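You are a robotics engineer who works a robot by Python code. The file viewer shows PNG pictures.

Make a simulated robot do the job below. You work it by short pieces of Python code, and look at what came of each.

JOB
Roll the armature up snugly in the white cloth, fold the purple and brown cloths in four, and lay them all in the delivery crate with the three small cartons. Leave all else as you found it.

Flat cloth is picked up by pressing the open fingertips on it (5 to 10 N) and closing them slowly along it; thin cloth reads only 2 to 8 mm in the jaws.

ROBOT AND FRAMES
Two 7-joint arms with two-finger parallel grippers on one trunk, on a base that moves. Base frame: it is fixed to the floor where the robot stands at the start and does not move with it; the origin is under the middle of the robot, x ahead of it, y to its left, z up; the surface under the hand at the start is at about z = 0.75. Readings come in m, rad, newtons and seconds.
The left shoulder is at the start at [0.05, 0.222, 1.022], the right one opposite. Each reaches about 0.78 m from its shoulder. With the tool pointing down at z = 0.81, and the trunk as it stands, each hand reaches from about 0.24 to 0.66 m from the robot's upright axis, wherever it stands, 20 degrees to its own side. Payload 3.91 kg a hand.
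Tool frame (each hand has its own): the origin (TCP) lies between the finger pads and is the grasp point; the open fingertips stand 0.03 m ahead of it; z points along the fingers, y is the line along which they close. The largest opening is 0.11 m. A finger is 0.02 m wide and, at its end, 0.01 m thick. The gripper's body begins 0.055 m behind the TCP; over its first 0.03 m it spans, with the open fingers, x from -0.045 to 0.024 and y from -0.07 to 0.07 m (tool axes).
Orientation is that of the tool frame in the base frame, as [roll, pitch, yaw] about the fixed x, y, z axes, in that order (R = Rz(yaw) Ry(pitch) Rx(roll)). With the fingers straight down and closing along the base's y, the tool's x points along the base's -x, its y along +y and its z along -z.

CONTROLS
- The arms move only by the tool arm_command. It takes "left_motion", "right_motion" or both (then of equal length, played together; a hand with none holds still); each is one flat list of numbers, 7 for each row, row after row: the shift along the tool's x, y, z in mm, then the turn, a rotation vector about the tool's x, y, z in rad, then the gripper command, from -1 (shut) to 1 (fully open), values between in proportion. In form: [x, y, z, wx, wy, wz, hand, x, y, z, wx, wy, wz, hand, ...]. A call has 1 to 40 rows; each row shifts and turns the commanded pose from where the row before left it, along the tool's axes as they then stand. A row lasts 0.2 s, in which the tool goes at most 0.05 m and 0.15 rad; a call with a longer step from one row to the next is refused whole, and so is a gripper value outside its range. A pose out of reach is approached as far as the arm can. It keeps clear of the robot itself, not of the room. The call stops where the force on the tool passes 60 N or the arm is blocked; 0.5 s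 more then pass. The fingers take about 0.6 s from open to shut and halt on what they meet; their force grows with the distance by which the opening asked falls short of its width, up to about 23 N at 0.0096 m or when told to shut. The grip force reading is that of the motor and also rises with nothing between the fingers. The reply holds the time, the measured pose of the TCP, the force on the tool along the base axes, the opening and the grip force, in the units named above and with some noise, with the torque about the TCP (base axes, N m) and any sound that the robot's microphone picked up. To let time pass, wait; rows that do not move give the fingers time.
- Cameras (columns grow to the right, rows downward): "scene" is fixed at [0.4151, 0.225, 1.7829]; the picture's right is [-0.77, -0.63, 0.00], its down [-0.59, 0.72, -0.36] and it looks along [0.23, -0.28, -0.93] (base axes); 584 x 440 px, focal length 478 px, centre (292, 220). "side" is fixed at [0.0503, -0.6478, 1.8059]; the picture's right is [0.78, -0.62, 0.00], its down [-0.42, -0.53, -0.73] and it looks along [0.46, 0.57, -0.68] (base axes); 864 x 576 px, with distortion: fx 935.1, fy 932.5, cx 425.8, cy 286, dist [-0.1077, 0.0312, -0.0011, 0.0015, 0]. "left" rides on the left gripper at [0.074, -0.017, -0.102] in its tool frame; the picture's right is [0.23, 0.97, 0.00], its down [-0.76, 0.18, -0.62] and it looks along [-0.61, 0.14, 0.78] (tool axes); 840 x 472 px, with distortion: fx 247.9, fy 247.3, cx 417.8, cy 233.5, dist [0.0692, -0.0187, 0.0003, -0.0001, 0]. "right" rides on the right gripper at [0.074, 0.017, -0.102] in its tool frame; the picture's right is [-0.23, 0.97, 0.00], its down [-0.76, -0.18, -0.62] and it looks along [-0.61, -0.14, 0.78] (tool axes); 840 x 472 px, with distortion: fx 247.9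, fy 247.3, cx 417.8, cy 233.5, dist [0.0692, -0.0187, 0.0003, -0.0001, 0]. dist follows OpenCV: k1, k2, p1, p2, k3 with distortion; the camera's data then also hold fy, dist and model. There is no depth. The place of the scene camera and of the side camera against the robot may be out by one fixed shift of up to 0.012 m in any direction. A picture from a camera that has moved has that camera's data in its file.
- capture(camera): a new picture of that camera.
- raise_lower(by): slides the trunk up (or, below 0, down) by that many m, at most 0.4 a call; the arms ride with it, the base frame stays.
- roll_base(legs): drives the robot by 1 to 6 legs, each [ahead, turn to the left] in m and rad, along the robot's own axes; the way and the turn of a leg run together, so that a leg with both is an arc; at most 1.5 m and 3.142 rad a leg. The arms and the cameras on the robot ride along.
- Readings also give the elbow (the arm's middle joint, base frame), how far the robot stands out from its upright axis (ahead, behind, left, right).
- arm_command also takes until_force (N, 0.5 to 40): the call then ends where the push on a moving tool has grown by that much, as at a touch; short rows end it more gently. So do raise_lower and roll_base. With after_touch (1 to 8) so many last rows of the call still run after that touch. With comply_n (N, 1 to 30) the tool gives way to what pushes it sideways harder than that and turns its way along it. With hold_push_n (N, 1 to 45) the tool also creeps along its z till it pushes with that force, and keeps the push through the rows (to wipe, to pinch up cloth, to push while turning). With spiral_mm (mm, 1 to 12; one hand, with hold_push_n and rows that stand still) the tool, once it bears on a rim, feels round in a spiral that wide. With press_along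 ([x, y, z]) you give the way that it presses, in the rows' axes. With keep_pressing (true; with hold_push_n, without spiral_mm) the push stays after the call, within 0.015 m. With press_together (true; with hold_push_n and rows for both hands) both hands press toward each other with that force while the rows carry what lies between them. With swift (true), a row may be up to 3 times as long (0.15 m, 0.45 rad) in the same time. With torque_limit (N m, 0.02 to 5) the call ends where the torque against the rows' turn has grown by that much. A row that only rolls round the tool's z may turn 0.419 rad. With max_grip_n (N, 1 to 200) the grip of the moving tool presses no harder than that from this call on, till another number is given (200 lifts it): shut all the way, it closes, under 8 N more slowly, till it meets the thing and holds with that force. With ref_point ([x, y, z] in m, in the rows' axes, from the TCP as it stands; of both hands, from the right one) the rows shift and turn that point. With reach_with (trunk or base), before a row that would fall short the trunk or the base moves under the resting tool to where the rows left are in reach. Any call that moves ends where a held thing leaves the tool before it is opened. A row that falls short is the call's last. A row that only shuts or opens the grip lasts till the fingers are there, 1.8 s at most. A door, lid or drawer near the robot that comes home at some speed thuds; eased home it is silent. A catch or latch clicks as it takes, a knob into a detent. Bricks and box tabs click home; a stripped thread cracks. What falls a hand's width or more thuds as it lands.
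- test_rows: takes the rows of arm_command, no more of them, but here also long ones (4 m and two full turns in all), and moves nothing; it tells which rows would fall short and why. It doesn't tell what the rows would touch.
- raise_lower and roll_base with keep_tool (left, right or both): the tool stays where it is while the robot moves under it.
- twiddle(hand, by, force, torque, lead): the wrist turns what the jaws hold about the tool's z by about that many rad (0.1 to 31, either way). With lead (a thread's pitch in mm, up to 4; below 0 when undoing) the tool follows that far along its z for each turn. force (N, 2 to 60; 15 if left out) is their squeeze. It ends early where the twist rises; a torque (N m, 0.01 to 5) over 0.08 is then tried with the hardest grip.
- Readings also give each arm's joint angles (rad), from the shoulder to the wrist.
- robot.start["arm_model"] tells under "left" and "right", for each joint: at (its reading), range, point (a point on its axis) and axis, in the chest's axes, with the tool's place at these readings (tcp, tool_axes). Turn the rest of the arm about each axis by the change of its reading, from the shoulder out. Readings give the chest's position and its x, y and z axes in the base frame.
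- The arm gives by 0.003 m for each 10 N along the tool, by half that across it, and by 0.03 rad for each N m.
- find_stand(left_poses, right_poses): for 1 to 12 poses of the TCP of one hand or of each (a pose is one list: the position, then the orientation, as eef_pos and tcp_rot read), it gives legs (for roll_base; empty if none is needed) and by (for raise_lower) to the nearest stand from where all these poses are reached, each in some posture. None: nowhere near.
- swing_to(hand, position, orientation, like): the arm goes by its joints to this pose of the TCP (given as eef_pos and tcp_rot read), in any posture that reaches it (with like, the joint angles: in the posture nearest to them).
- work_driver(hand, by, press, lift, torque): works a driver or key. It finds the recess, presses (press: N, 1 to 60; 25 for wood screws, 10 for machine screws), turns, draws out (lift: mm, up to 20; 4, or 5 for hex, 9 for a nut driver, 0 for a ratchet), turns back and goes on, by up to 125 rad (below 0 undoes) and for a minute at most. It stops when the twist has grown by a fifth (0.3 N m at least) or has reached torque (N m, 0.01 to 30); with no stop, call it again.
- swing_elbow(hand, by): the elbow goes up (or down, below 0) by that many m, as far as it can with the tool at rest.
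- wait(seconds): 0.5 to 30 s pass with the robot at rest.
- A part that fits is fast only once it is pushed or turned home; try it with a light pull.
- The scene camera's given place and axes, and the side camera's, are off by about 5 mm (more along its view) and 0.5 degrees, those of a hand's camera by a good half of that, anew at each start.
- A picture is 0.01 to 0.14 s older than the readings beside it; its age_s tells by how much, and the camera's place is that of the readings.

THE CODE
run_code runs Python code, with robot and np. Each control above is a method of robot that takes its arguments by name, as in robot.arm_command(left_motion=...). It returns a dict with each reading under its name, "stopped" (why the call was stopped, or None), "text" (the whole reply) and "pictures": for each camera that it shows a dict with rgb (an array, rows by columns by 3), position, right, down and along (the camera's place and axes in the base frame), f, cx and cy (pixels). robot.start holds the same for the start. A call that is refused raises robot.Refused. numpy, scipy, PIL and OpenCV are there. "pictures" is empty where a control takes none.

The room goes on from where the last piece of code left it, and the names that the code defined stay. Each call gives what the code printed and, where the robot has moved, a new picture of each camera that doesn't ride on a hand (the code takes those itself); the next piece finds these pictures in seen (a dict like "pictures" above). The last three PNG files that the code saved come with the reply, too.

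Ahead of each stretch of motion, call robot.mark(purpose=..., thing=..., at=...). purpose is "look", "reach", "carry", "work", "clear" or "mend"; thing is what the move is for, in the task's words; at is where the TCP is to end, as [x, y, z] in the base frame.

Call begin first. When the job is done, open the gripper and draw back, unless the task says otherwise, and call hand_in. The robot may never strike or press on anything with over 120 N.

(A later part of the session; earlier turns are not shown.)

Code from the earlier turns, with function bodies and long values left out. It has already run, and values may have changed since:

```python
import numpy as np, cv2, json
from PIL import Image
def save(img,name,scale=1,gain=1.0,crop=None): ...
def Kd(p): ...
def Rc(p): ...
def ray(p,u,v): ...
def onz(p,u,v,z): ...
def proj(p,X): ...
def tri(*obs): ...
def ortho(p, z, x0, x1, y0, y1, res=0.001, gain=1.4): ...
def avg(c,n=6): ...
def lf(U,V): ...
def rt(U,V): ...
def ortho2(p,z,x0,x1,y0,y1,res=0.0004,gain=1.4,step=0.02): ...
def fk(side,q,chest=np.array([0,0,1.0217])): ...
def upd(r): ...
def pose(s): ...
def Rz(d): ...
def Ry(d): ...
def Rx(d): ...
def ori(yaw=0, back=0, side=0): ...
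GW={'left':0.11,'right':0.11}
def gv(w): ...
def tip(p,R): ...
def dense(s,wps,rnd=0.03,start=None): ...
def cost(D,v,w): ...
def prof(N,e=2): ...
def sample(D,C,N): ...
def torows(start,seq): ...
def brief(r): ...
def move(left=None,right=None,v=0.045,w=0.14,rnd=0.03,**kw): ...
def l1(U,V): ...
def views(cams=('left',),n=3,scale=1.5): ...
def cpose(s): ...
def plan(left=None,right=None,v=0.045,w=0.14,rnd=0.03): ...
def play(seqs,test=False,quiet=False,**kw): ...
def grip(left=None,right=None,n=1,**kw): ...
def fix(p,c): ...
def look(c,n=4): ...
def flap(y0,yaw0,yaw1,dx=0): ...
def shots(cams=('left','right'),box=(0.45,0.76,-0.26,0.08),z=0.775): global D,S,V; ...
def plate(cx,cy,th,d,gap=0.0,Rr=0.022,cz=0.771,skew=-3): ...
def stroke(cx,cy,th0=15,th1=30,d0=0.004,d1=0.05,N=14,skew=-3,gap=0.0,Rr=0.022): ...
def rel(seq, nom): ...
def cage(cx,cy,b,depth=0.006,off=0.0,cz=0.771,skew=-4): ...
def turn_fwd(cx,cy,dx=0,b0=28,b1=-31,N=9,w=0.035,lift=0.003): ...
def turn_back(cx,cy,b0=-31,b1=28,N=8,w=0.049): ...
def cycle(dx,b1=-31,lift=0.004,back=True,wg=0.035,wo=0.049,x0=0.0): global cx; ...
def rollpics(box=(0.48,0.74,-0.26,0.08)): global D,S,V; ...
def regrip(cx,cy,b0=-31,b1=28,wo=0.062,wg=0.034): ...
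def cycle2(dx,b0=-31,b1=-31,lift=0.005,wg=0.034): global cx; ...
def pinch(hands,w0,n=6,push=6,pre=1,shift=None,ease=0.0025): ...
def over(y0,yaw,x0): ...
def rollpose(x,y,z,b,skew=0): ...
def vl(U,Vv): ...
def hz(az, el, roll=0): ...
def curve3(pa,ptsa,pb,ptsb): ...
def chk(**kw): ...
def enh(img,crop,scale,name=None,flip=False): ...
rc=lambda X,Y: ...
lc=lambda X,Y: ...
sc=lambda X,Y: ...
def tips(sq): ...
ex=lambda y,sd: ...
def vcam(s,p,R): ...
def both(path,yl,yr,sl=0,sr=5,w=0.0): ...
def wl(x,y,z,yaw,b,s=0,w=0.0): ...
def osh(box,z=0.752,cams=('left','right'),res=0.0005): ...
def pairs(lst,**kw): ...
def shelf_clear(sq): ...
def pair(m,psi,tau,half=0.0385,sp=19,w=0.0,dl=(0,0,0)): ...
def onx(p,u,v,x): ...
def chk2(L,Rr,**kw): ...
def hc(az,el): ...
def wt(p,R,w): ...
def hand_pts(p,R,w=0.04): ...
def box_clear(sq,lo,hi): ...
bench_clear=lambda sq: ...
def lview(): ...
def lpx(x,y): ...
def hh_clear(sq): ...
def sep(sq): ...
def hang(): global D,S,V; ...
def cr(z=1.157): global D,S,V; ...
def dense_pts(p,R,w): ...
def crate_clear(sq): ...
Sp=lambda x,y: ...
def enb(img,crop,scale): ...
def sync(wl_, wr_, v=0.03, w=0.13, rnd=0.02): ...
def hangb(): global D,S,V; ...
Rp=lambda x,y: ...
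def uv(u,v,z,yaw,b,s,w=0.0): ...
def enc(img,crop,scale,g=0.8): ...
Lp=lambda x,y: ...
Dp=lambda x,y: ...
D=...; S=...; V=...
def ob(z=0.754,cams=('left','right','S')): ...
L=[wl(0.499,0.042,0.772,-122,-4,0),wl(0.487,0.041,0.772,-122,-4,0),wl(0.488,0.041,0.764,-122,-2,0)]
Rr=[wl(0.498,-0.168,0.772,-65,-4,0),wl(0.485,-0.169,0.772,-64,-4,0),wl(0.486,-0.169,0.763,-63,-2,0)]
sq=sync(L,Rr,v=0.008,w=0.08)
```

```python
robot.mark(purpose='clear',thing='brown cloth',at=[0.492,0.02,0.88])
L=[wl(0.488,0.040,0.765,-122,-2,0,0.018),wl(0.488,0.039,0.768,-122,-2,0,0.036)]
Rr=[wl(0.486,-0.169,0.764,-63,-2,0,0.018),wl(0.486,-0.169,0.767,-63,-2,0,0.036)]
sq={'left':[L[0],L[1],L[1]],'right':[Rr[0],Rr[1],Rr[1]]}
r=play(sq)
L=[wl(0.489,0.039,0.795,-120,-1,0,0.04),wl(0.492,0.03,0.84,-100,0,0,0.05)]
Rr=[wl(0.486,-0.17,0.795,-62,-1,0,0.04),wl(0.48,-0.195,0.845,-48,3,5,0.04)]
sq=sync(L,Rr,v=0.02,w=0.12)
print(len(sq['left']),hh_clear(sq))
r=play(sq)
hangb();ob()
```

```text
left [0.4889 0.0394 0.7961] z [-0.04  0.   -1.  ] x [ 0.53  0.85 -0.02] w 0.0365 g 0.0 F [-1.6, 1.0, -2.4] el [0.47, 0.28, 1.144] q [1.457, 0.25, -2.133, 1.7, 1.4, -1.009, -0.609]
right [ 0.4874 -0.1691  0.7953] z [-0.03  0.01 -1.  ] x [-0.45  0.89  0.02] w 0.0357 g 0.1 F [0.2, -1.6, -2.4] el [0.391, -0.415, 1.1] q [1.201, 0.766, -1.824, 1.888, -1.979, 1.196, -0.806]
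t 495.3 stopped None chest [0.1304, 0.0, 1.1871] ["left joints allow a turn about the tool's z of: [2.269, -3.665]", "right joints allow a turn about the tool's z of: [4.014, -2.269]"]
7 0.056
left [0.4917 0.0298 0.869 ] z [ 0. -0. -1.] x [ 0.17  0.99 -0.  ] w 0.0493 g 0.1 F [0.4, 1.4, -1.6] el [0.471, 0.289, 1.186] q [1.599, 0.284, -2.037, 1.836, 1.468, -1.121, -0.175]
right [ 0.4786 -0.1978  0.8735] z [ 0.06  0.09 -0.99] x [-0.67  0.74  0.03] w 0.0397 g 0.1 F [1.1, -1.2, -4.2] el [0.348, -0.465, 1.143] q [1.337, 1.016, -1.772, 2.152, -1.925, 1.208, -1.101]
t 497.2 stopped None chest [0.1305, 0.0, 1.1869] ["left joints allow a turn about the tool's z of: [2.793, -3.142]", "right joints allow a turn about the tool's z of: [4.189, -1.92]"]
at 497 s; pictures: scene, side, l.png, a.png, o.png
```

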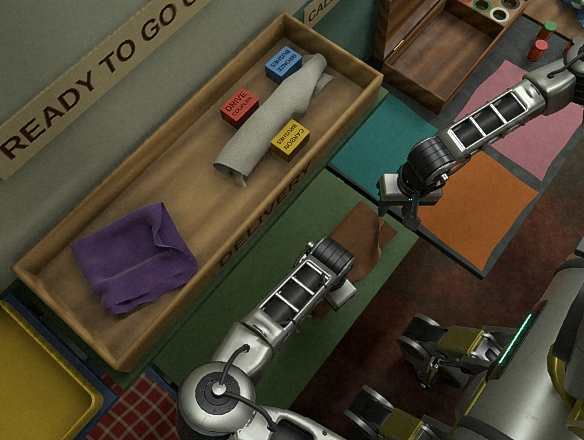

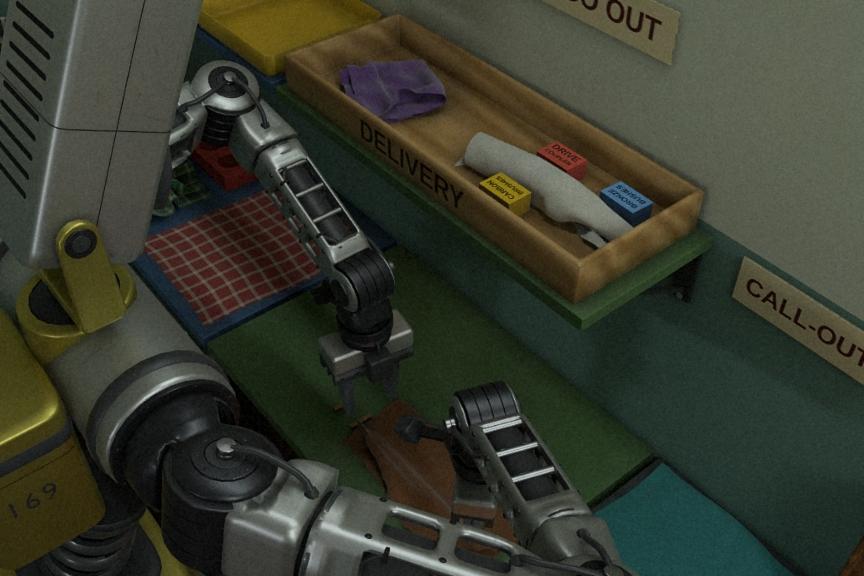

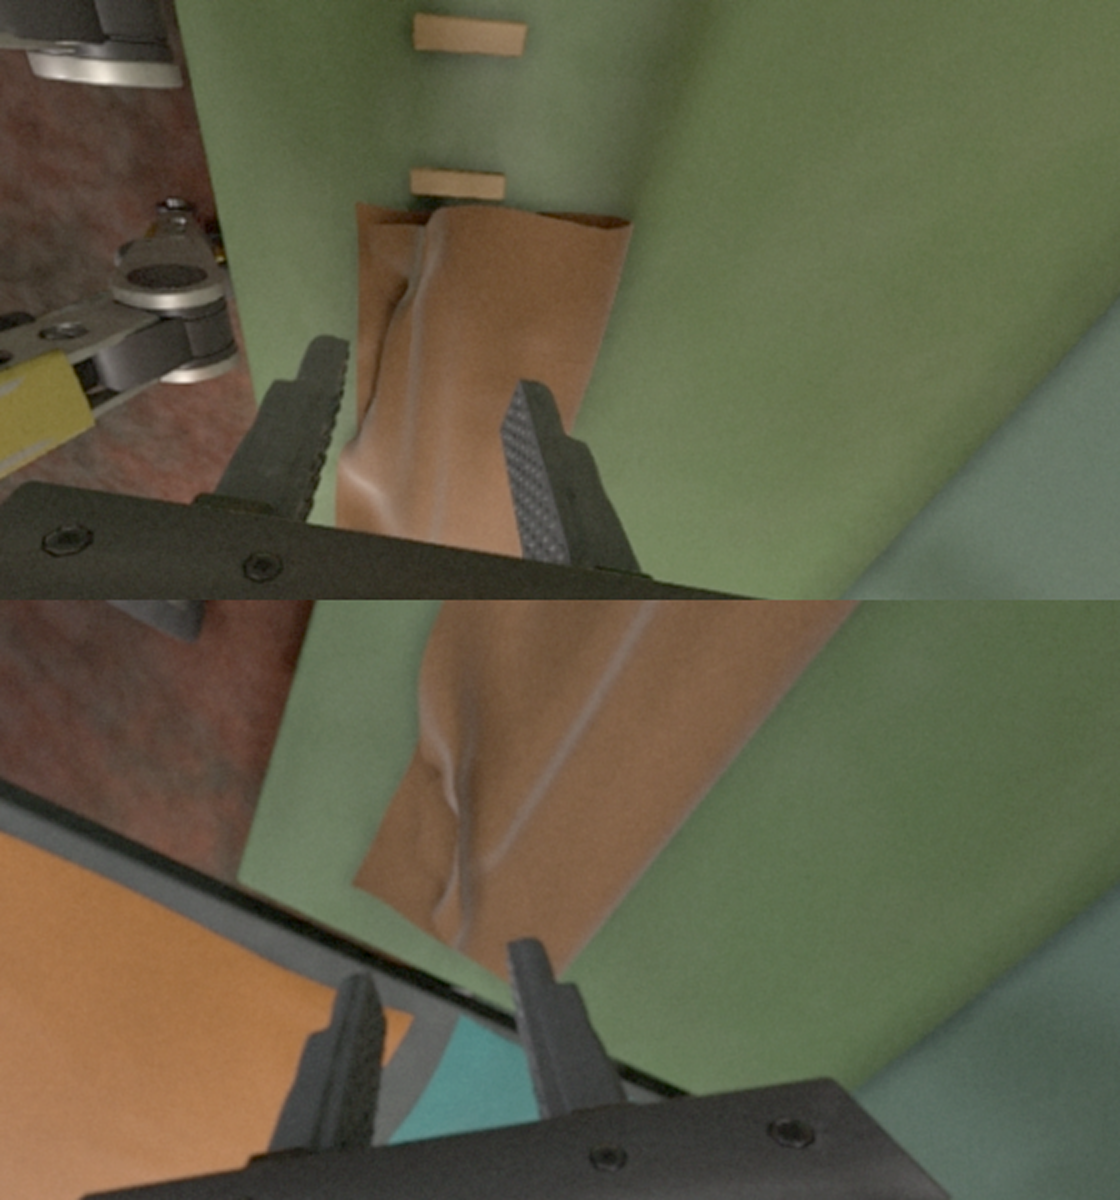

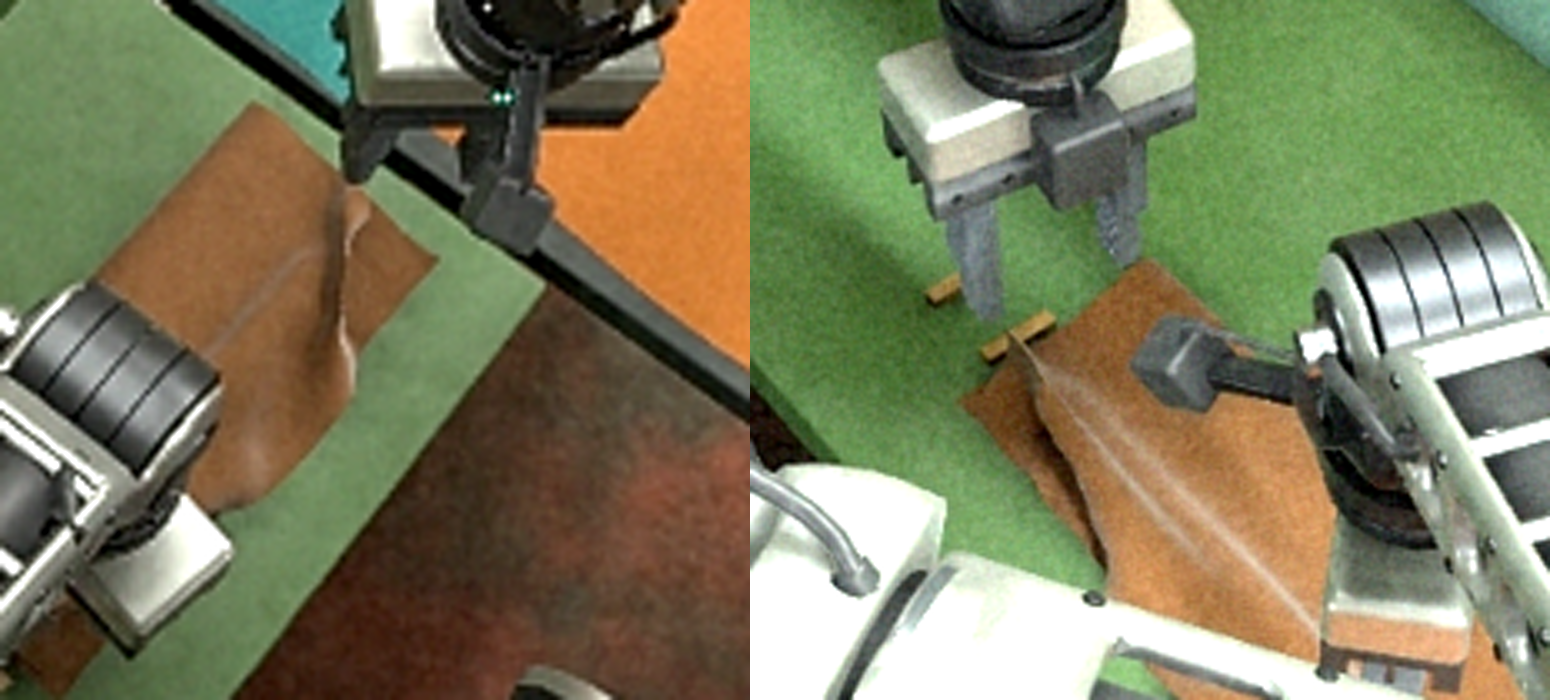

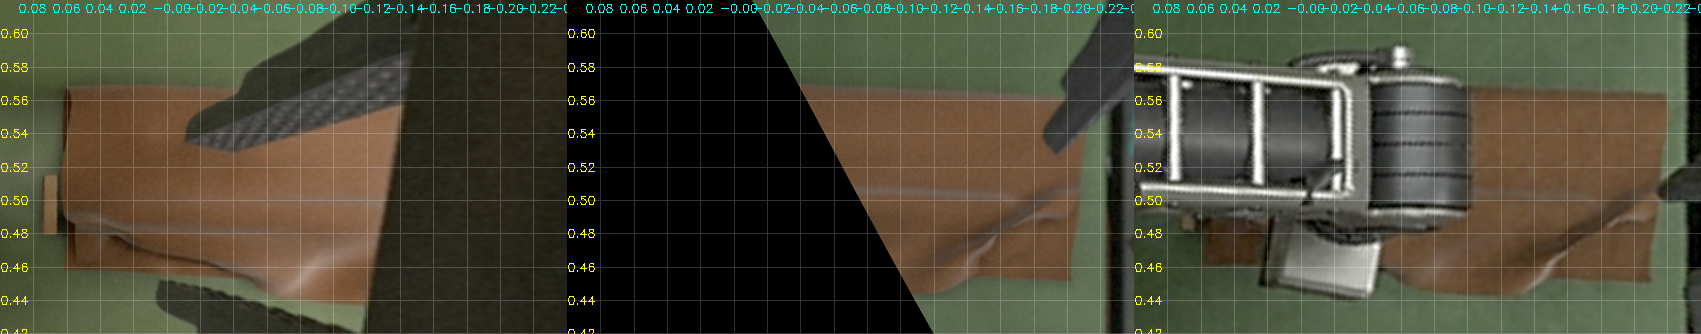

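```python
V=views(('left','right'),n=6);S=look('scene',8);D=look('side',8)
a=enb(V['right']['rgb'],(360,60,500,200),6);b=enb(V['left']['rgb'],(350,90,490,230),6)
Image.fromarray(np.hstack([a,b])).save('l.png')
a=enb(S['rgb'],(350,195,410,265),12);b=enb(D['rgb'],(335,400,440,505),8)
Image.fromarray(np.hstack([a,b])).save('a.png')
```

```text
at 497 s; pictures: l.png, a.png
```

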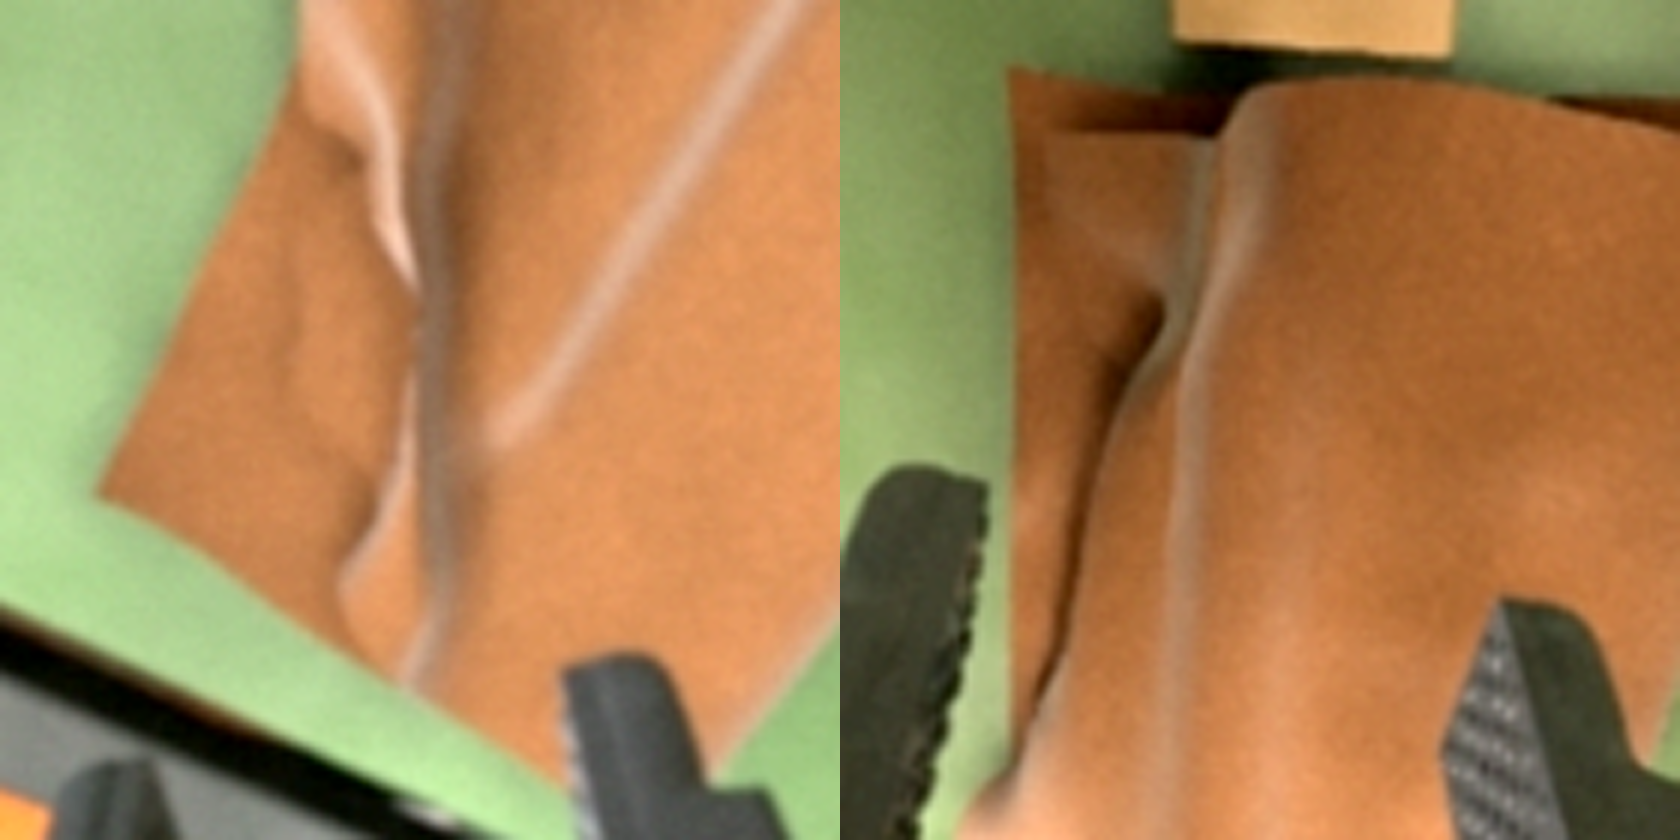

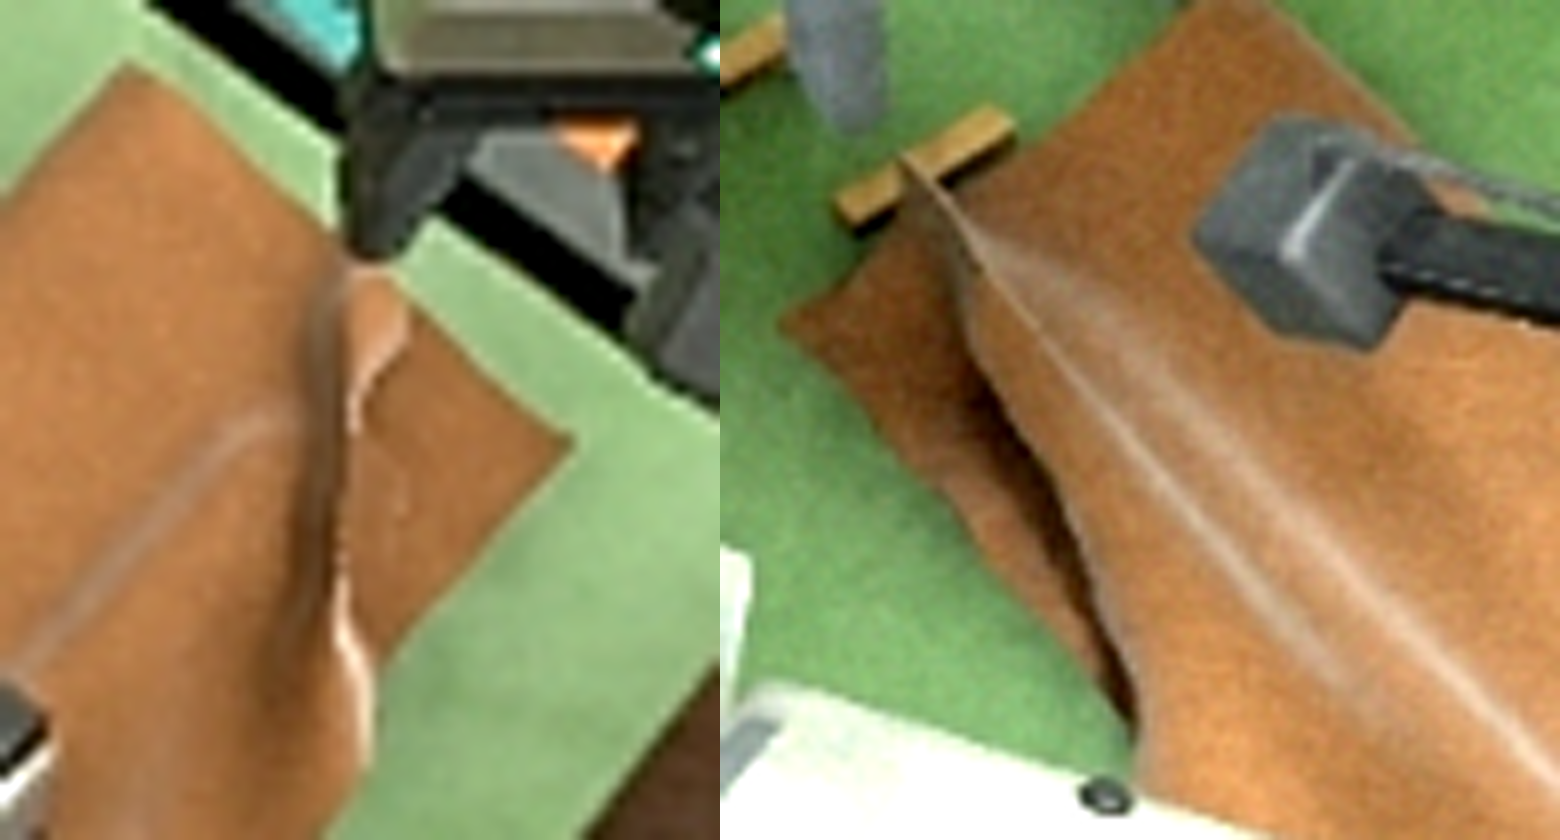

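```python
Rv=V['right'];print(Rv['position'],S['position'])
def rp(u,v):return (360+(u+.5)/6-.5,60+(v+.5)/6-.5)
def sp(u,v):return (350+(u+.5)/12-.5,195+(v+.5)/12-.5)
for n,a,b in[('lower corner',(97,493),(578,437)),('flap corner',(290,385),(402,508)),('lobe',(340,590),(410,320)),('ridge end',(405,695),(345,262)),('crest mid',(415,340),(350,490))]:
    print(n,np.round(onz(Rv,*rp(*a),0.753),4),np.round(onz(S,*sp(*b),0.753),4))
def hp(img,s=12):
    g=img.astype(float).mean(2);d=g-cv2.GaussianBlur(g,(0,0),s)
    return np.clip(128+d*9,0,255).astype(np.uint8)
o=[ortho2(p,0.753,0.44,0.53,-0.22,-0.11,0.00015,step=0.01) for p in(Rv,S)]
Image.fromarray(np.hstack(o)).save('o.png')
a=cv2.resize(Rv['rgb'][60:200,360:500],None,fx=6,fy=6,interpolation=cv2.INTER_CUBIC)
b=cv2.resize(S['rgb'][195:265,350:410],None,fx=12,fy=12,interpolation=cv2.INTER_CUBIC)
Image.fromarray(np.hstack([hp(a,20),hp(b,20)])).save('a.png')
```

```text
[ 0.4364 -0.1398  0.9788] [0.4041 0.227  1.7829]
lower corner [ 0.452 -0.202  0.753] [ 0.451 -0.211  0.753]
flap corner [ 0.4702 -0.1762  0.753 ] [ 0.4686 -0.1781  0.753 ]
lobe [ 0.4901 -0.1983  0.753 ] [ 0.4896 -0.2102  0.753 ]
ridge end [ 0.5075 -0.2085  0.753 ] [ 0.5063 -0.212   0.753 ]
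crest mid [ 0.483 -0.163  0.753] [ 0.4783 -0.1747  0.753 ]
at 497 s; pictures: o.png, a.png
```

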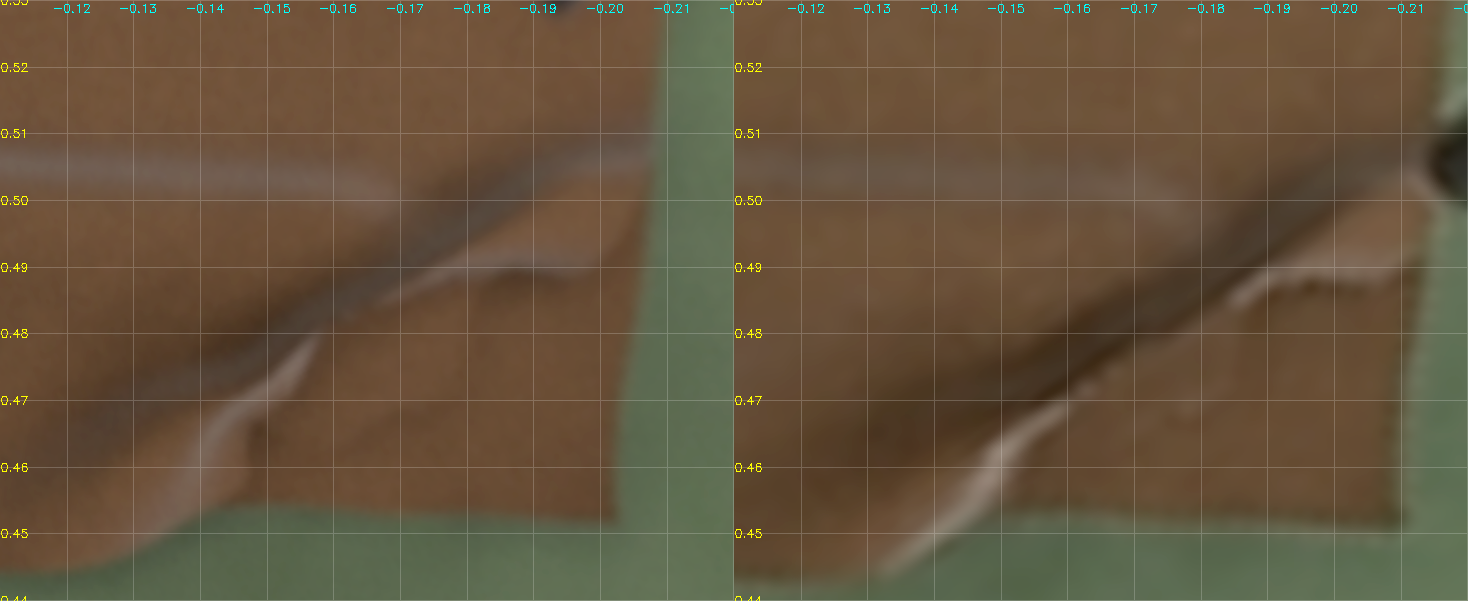

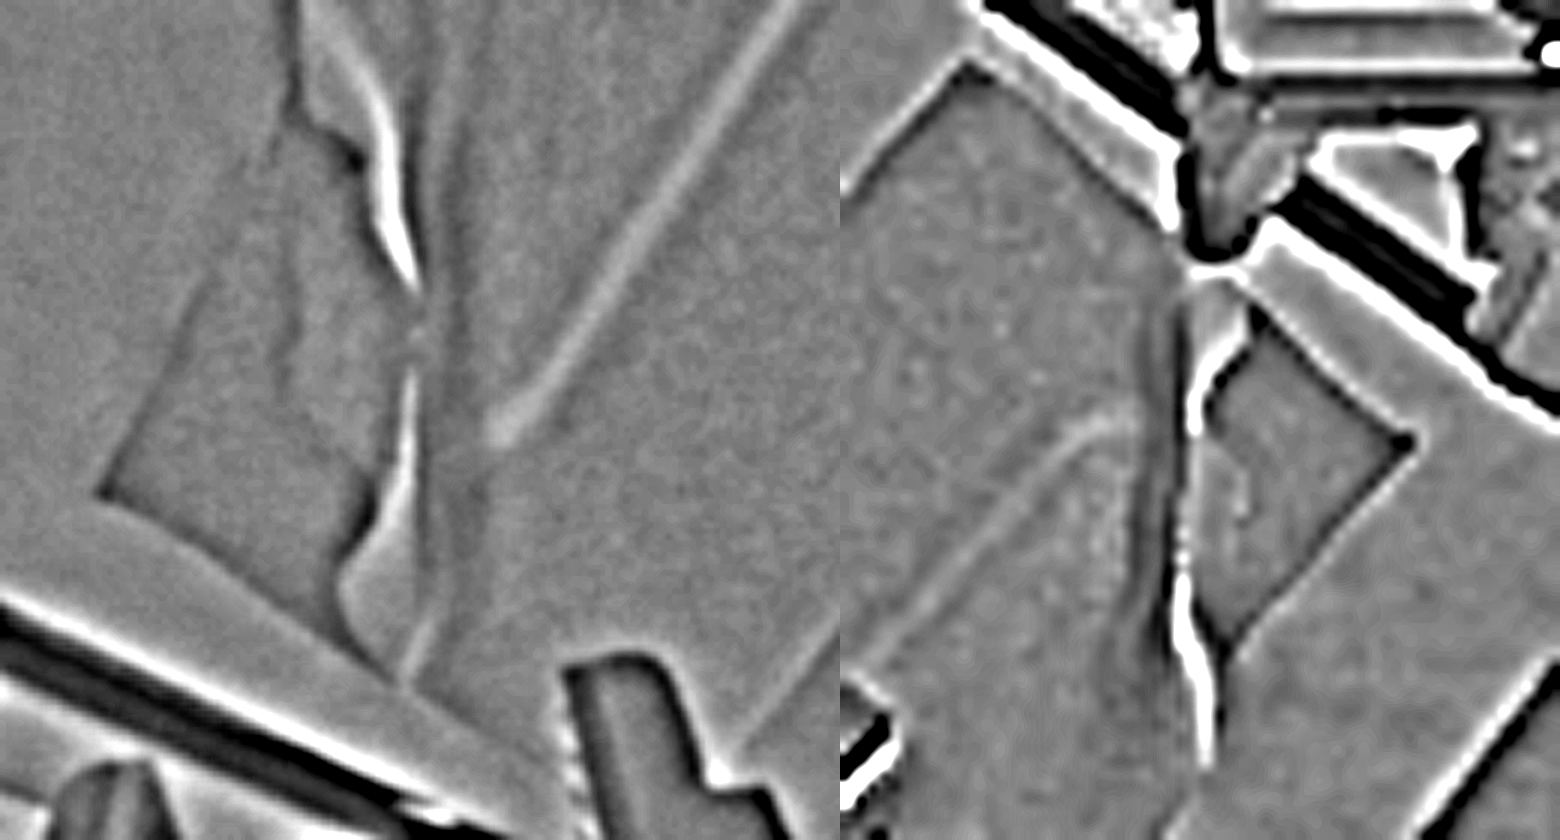

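```python
robot.mark(purpose='mend',thing='brown cloth',at=[0.4854,-0.1562,0.782])
sq=plan(right=[wl(0.484,-0.163,0.815,-52,0,0,0.028),wl(0.4854,-0.1562,0.778,-53,0,0,0.026)],v=0.025)
print(hh_clear(sq));r=play(sq)
V=views(('right',),n=4);Rv=V['right']
p,R=pose('right')
def ftip(s,z=None):
    p,R=pose(s);w=GW[s];o=[]
    for sg in(-1,1):
        q=[p+R@np.array([a,sg*b,0.03]) for a,b in((-.01,w/2),(.01,w/2),(.01,w/2+.01),(-.01,w/2+.01))]
        q=np.array(q)
        if z is not None:q[:,2]=z
        o.append(q)
    return o
im=ortho2(Rv,0.753,0.44,0.53,-0.22,-0.11,0.00015,step=0.01)
for q in ftip('right'):
    cv2.polylines(im,[np.array([[(-0.11-y)/0.00015,(0.53-x)/0.00015] for x,y,_ in q]).astype(np.int32)],True,(0,0,255),1)
Image.fromarray(im).save('o.png')
a=cv2.resize(Rv['rgb'][90:250,350:510],None,fx=5,fy=5,interpolation=cv2.INTER_CUBIC)
Image.fromarray(np.hstack([enb(Rv['rgb'],(350,90,510,250),5),np.dstack([hp(a,20)]*3)])).save('a.png')
```

```text
0.064
left [0.4918 0.0298 0.8684] z [ 0. -0. -1.] x [ 0.18  0.98 -0.  ] w 0.0493 g 0.1 F [0.4, 0.9, -1.7] el [0.471, 0.288, 1.186] q [1.595, 0.284, -2.039, 1.834, 1.466, -1.119, -0.176]
right [ 0.4858 -0.1561  0.8064] z [-0.  0. -1.] x [-0.6  0.8  0. ] w 0.0258 g 0.0 F [1.8, 0.0, -1.4] el [0.398, -0.409, 1.105] q [1.232, 0.74, -1.84, 1.929, -2.004, 1.213, -0.913]
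t 498.8 stopped None chest [0.1304, 0.0, 1.1877] ["right joints allow a turn about the tool's z of: [4.712, -2.269]"]
at 499 s; pictures: scene, side, o.png, a.png
```

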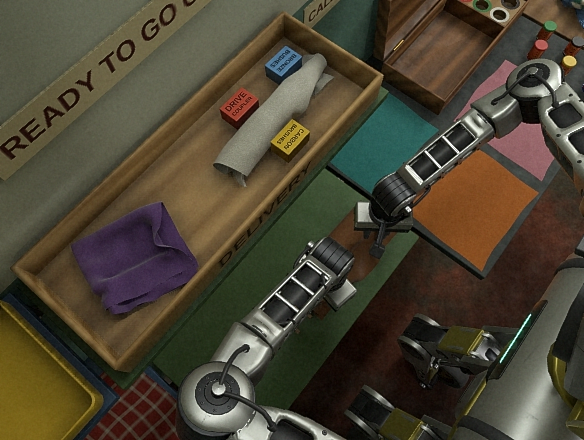

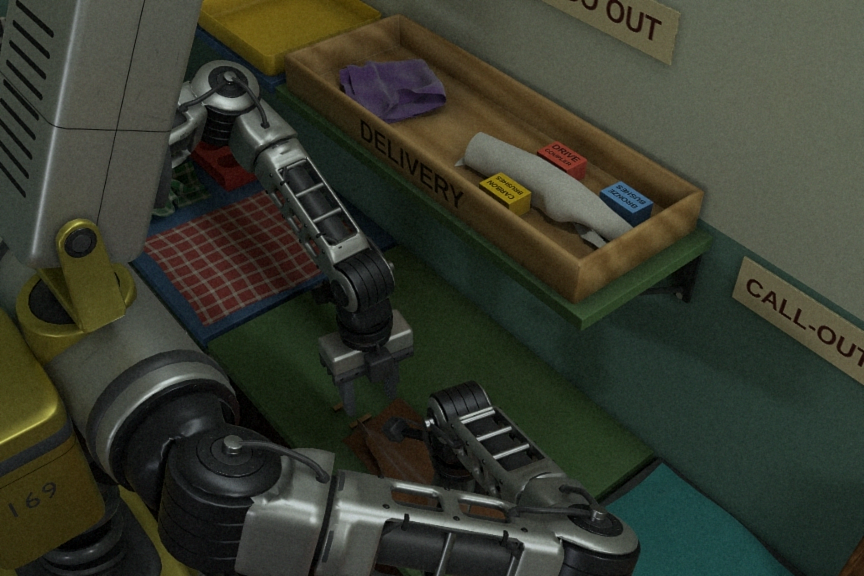

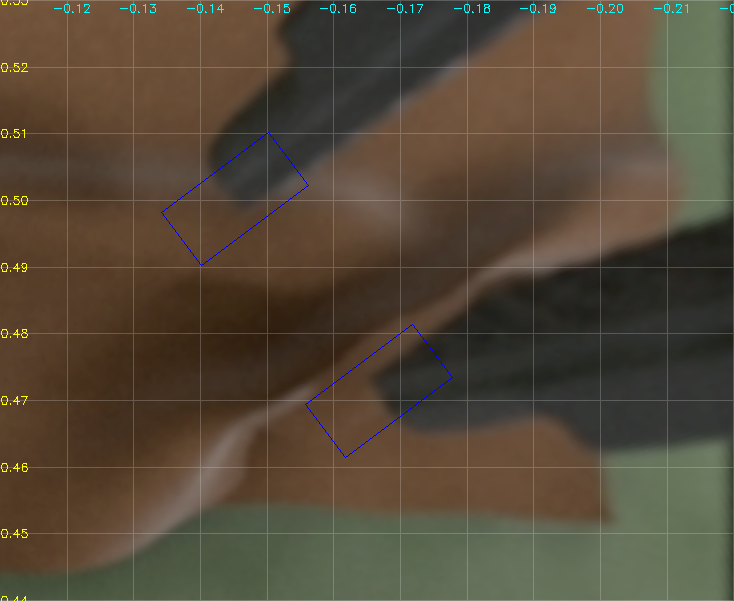

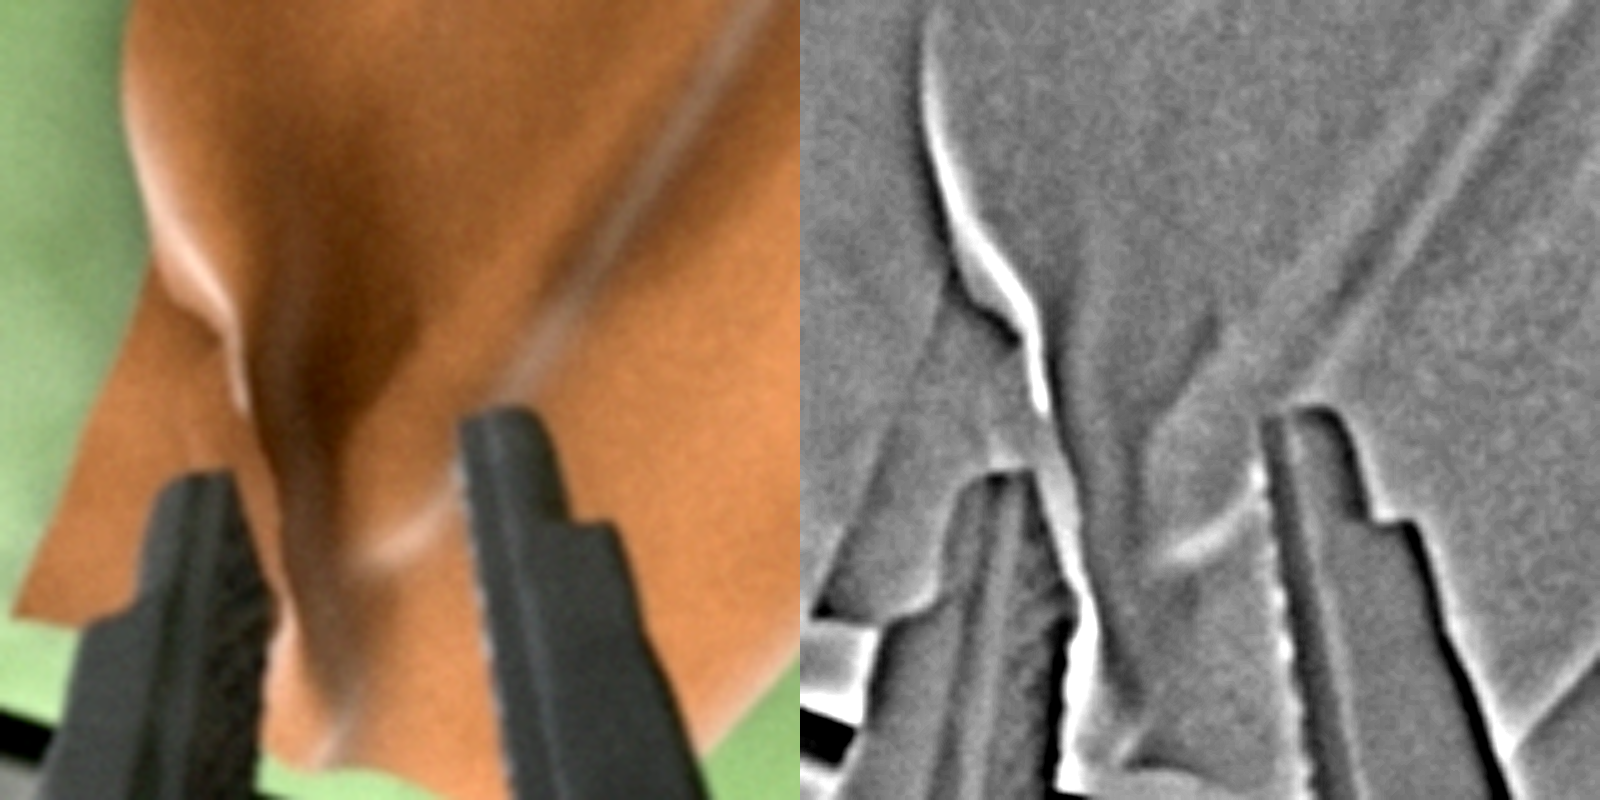

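```python
robot.mark(purpose='work',thing='brown cloth',at=[0.473,-0.166,0.783])
r=move(right=[wl(0.4856,-0.1560,0.7555,-53,0,0,0.026)],v=0.012)
p,R=cpose('right');d=np.array([-0.8,-0.6,0])
n=6
sq={'right':[(p,R,0.026)]*3+[(p+d*0.016*(i+1)/n,R,0.026+0.032*(i+1)/n) for i in range(n)]+[(p+d*0.016,R,0.058)]}
r=play(sq,hold_push_n=5)
V=views(('right',),n=4);Rv=V['right']
im=ortho2(Rv,0.753,0.43,0.53,-0.22,-0.11,0.00015,step=0.01);Image.fromarray(im).save('o.png')
a=cv2.resize(Rv['rgb'][90:250,340:520],None,fx=4.5,fy=4.5,interpolation=cv2.INTER_CUBIC)
Image.fromarray(np.hstack([enb(Rv['rgb'],(340,90,520,250),4.5),np.dstack([hp(a,20)]*3)])).save('a.png')
```

```text
left [0.4918 0.0299 0.8684] z [ 0. -0. -1.] x [ 0.17  0.98 -0.  ] w 0.0493 g 0.0 F [0.4, 0.9, -1.5] el [0.471, 0.288, 1.186] q [1.595, 0.284, -2.039, 1.834, 1.466, -1.119, -0.176]
right [ 0.4858 -0.1565  0.7841] z [-0.  0. -1.] x [-0.6  0.8  0. ] w 0.0258 g 0.1 F [-1.5, -1.9, -1.1] el [0.398, -0.404, 1.094] q [1.189, 0.719, -1.854, 1.876, -2.039, 1.173, -0.92]
t 500.0 stopped None chest [0.1304, 0.0, 1.1877] ["right joints allow a turn about the tool's z of: [4.712, -2.269]"]
left [0.4917 0.03   0.8684] z [ 0. -0. -1.] x [ 0.17  0.98 -0.  ] w 0.0493 g 0.2 F [0.4, 0.9, -1.6] el [0.471, 0.288, 1.186] q [1.595, 0.284, -2.039, 1.834, 1.466, -1.119, -0.176]
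right [ 0.4737 -0.1646  0.7822] z [ 0.01  0.   -1.  ] x [-0.6  0.8 -0. ] w 0.0577 g 0.1 F [1.9, -0.5, 5.9] el [0.389, -0.413, 1.094] q [1.176, 0.761, -1.866, 1.925, -2.08, 1.161, -0.899]
t 502.2 stopped None chest [0.1302, 0.0002, 1.1877] ["right joints allow a turn about the tool's z of: [4.712, -2.269]"]
at 502 s; pictures: scene, side, o.png, a.png
```

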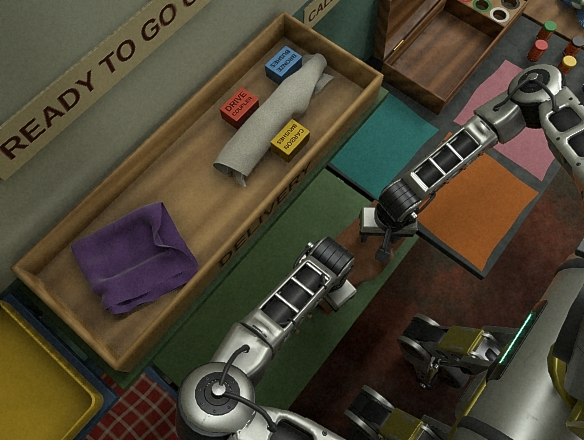

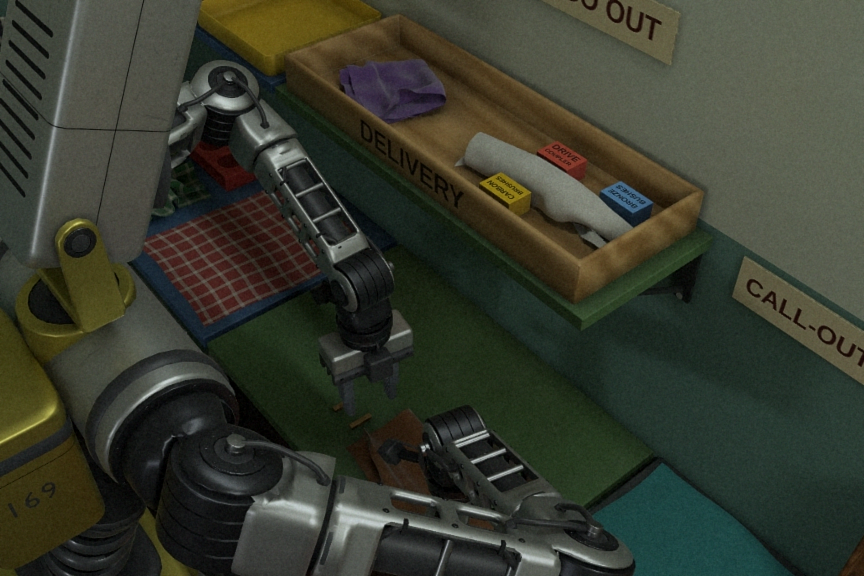

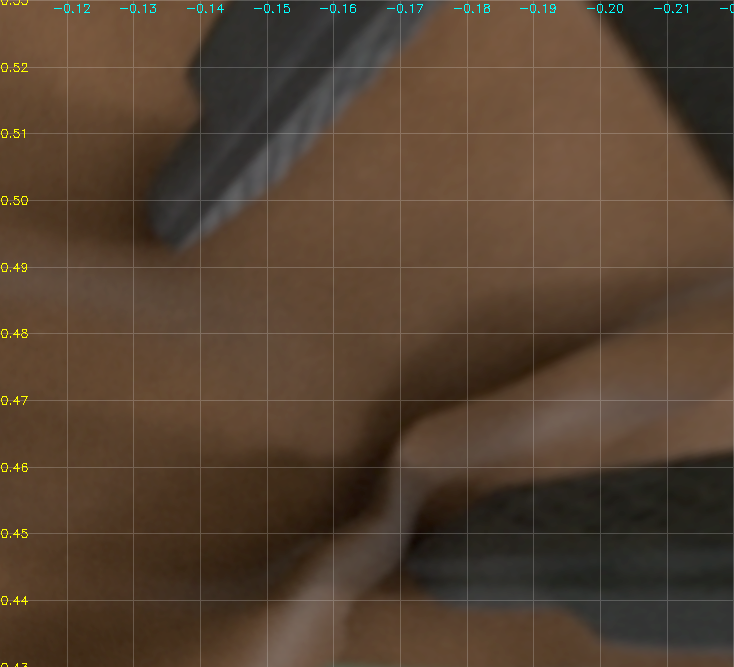

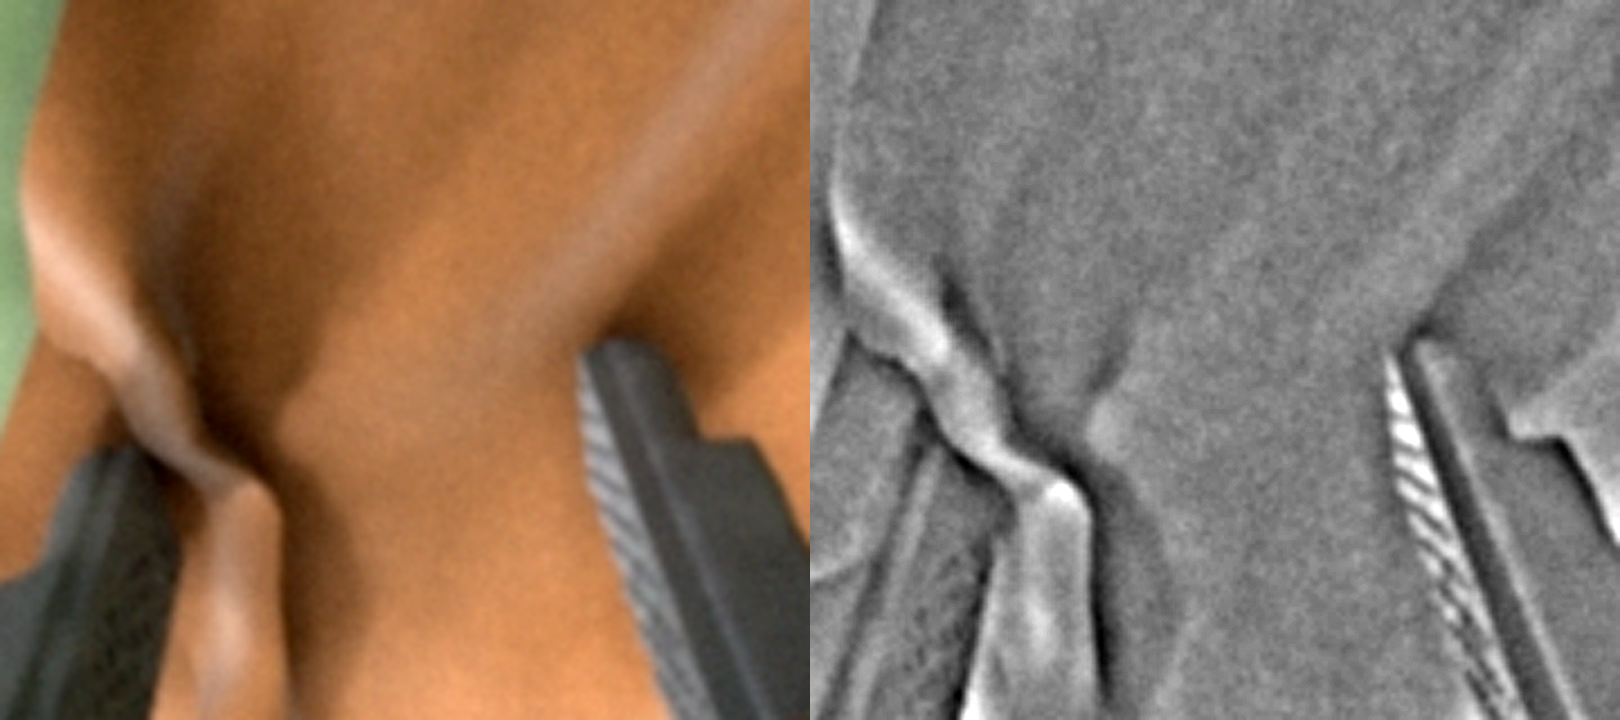

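```python
robot.mark(purpose='clear',thing='brown cloth',at=[0.47,-0.19,0.86])
r=move(right=[wl(0.4737,-0.1646,0.785,-53,0,0,0.058),wl(0.47,-0.19,0.83,-45,2,4,0.05)],v=0.025)
V=views(('left','right'),n=4);S=look('scene',6);D=look('side',6)
Image.fromarray(np.hstack([ortho2(p,0.753,0.39,0.60,-0.26,0.09,0.0006) for p in(V['left'],V['right'],S)])).save('o.png')
a=enb(V['right']['rgb'],(320,20,540,240),4);b=enb(V['left']['rgb'],(320,70,540,290),4)
Image.fromarray(np.hstack([a,b])).save('l.png')
a=enb(S['rgb'],(310,190,440,320),6);b=enb(D['rgb'],(330,380,525,575),4)
Image.fromarray(np.hstack([a,b])).save('a.png')
```

```text
left [0.4918 0.0299 0.8684] z [ 0. -0. -1.] x [ 0.17  0.98 -0.  ] w 0.0493 g 0.0 F [-0.4, 1.8, -1.4] el [0.471, 0.289, 1.186] q [1.595, 0.284, -2.039, 1.834, 1.466, -1.119, -0.176]
right [ 0.4686 -0.1936  0.8572] z [ 0.03  0.07 -1.  ] x [-0.7   0.71  0.03] w 0.051 g 0.2 F [0.0, -2.2, -4.4] el [0.355, -0.459, 1.137] q [1.312, 0.983, -1.806, 2.138, -1.95, 1.203, -1.121]
t 503.7 stopped None chest [0.1303, -0.0001, 1.1877] ["right joints allow a turn about the tool's z of: [4.189, -1.92]"]
at 504 s; pictures: scene, side, o.png, l.png, a.png
```

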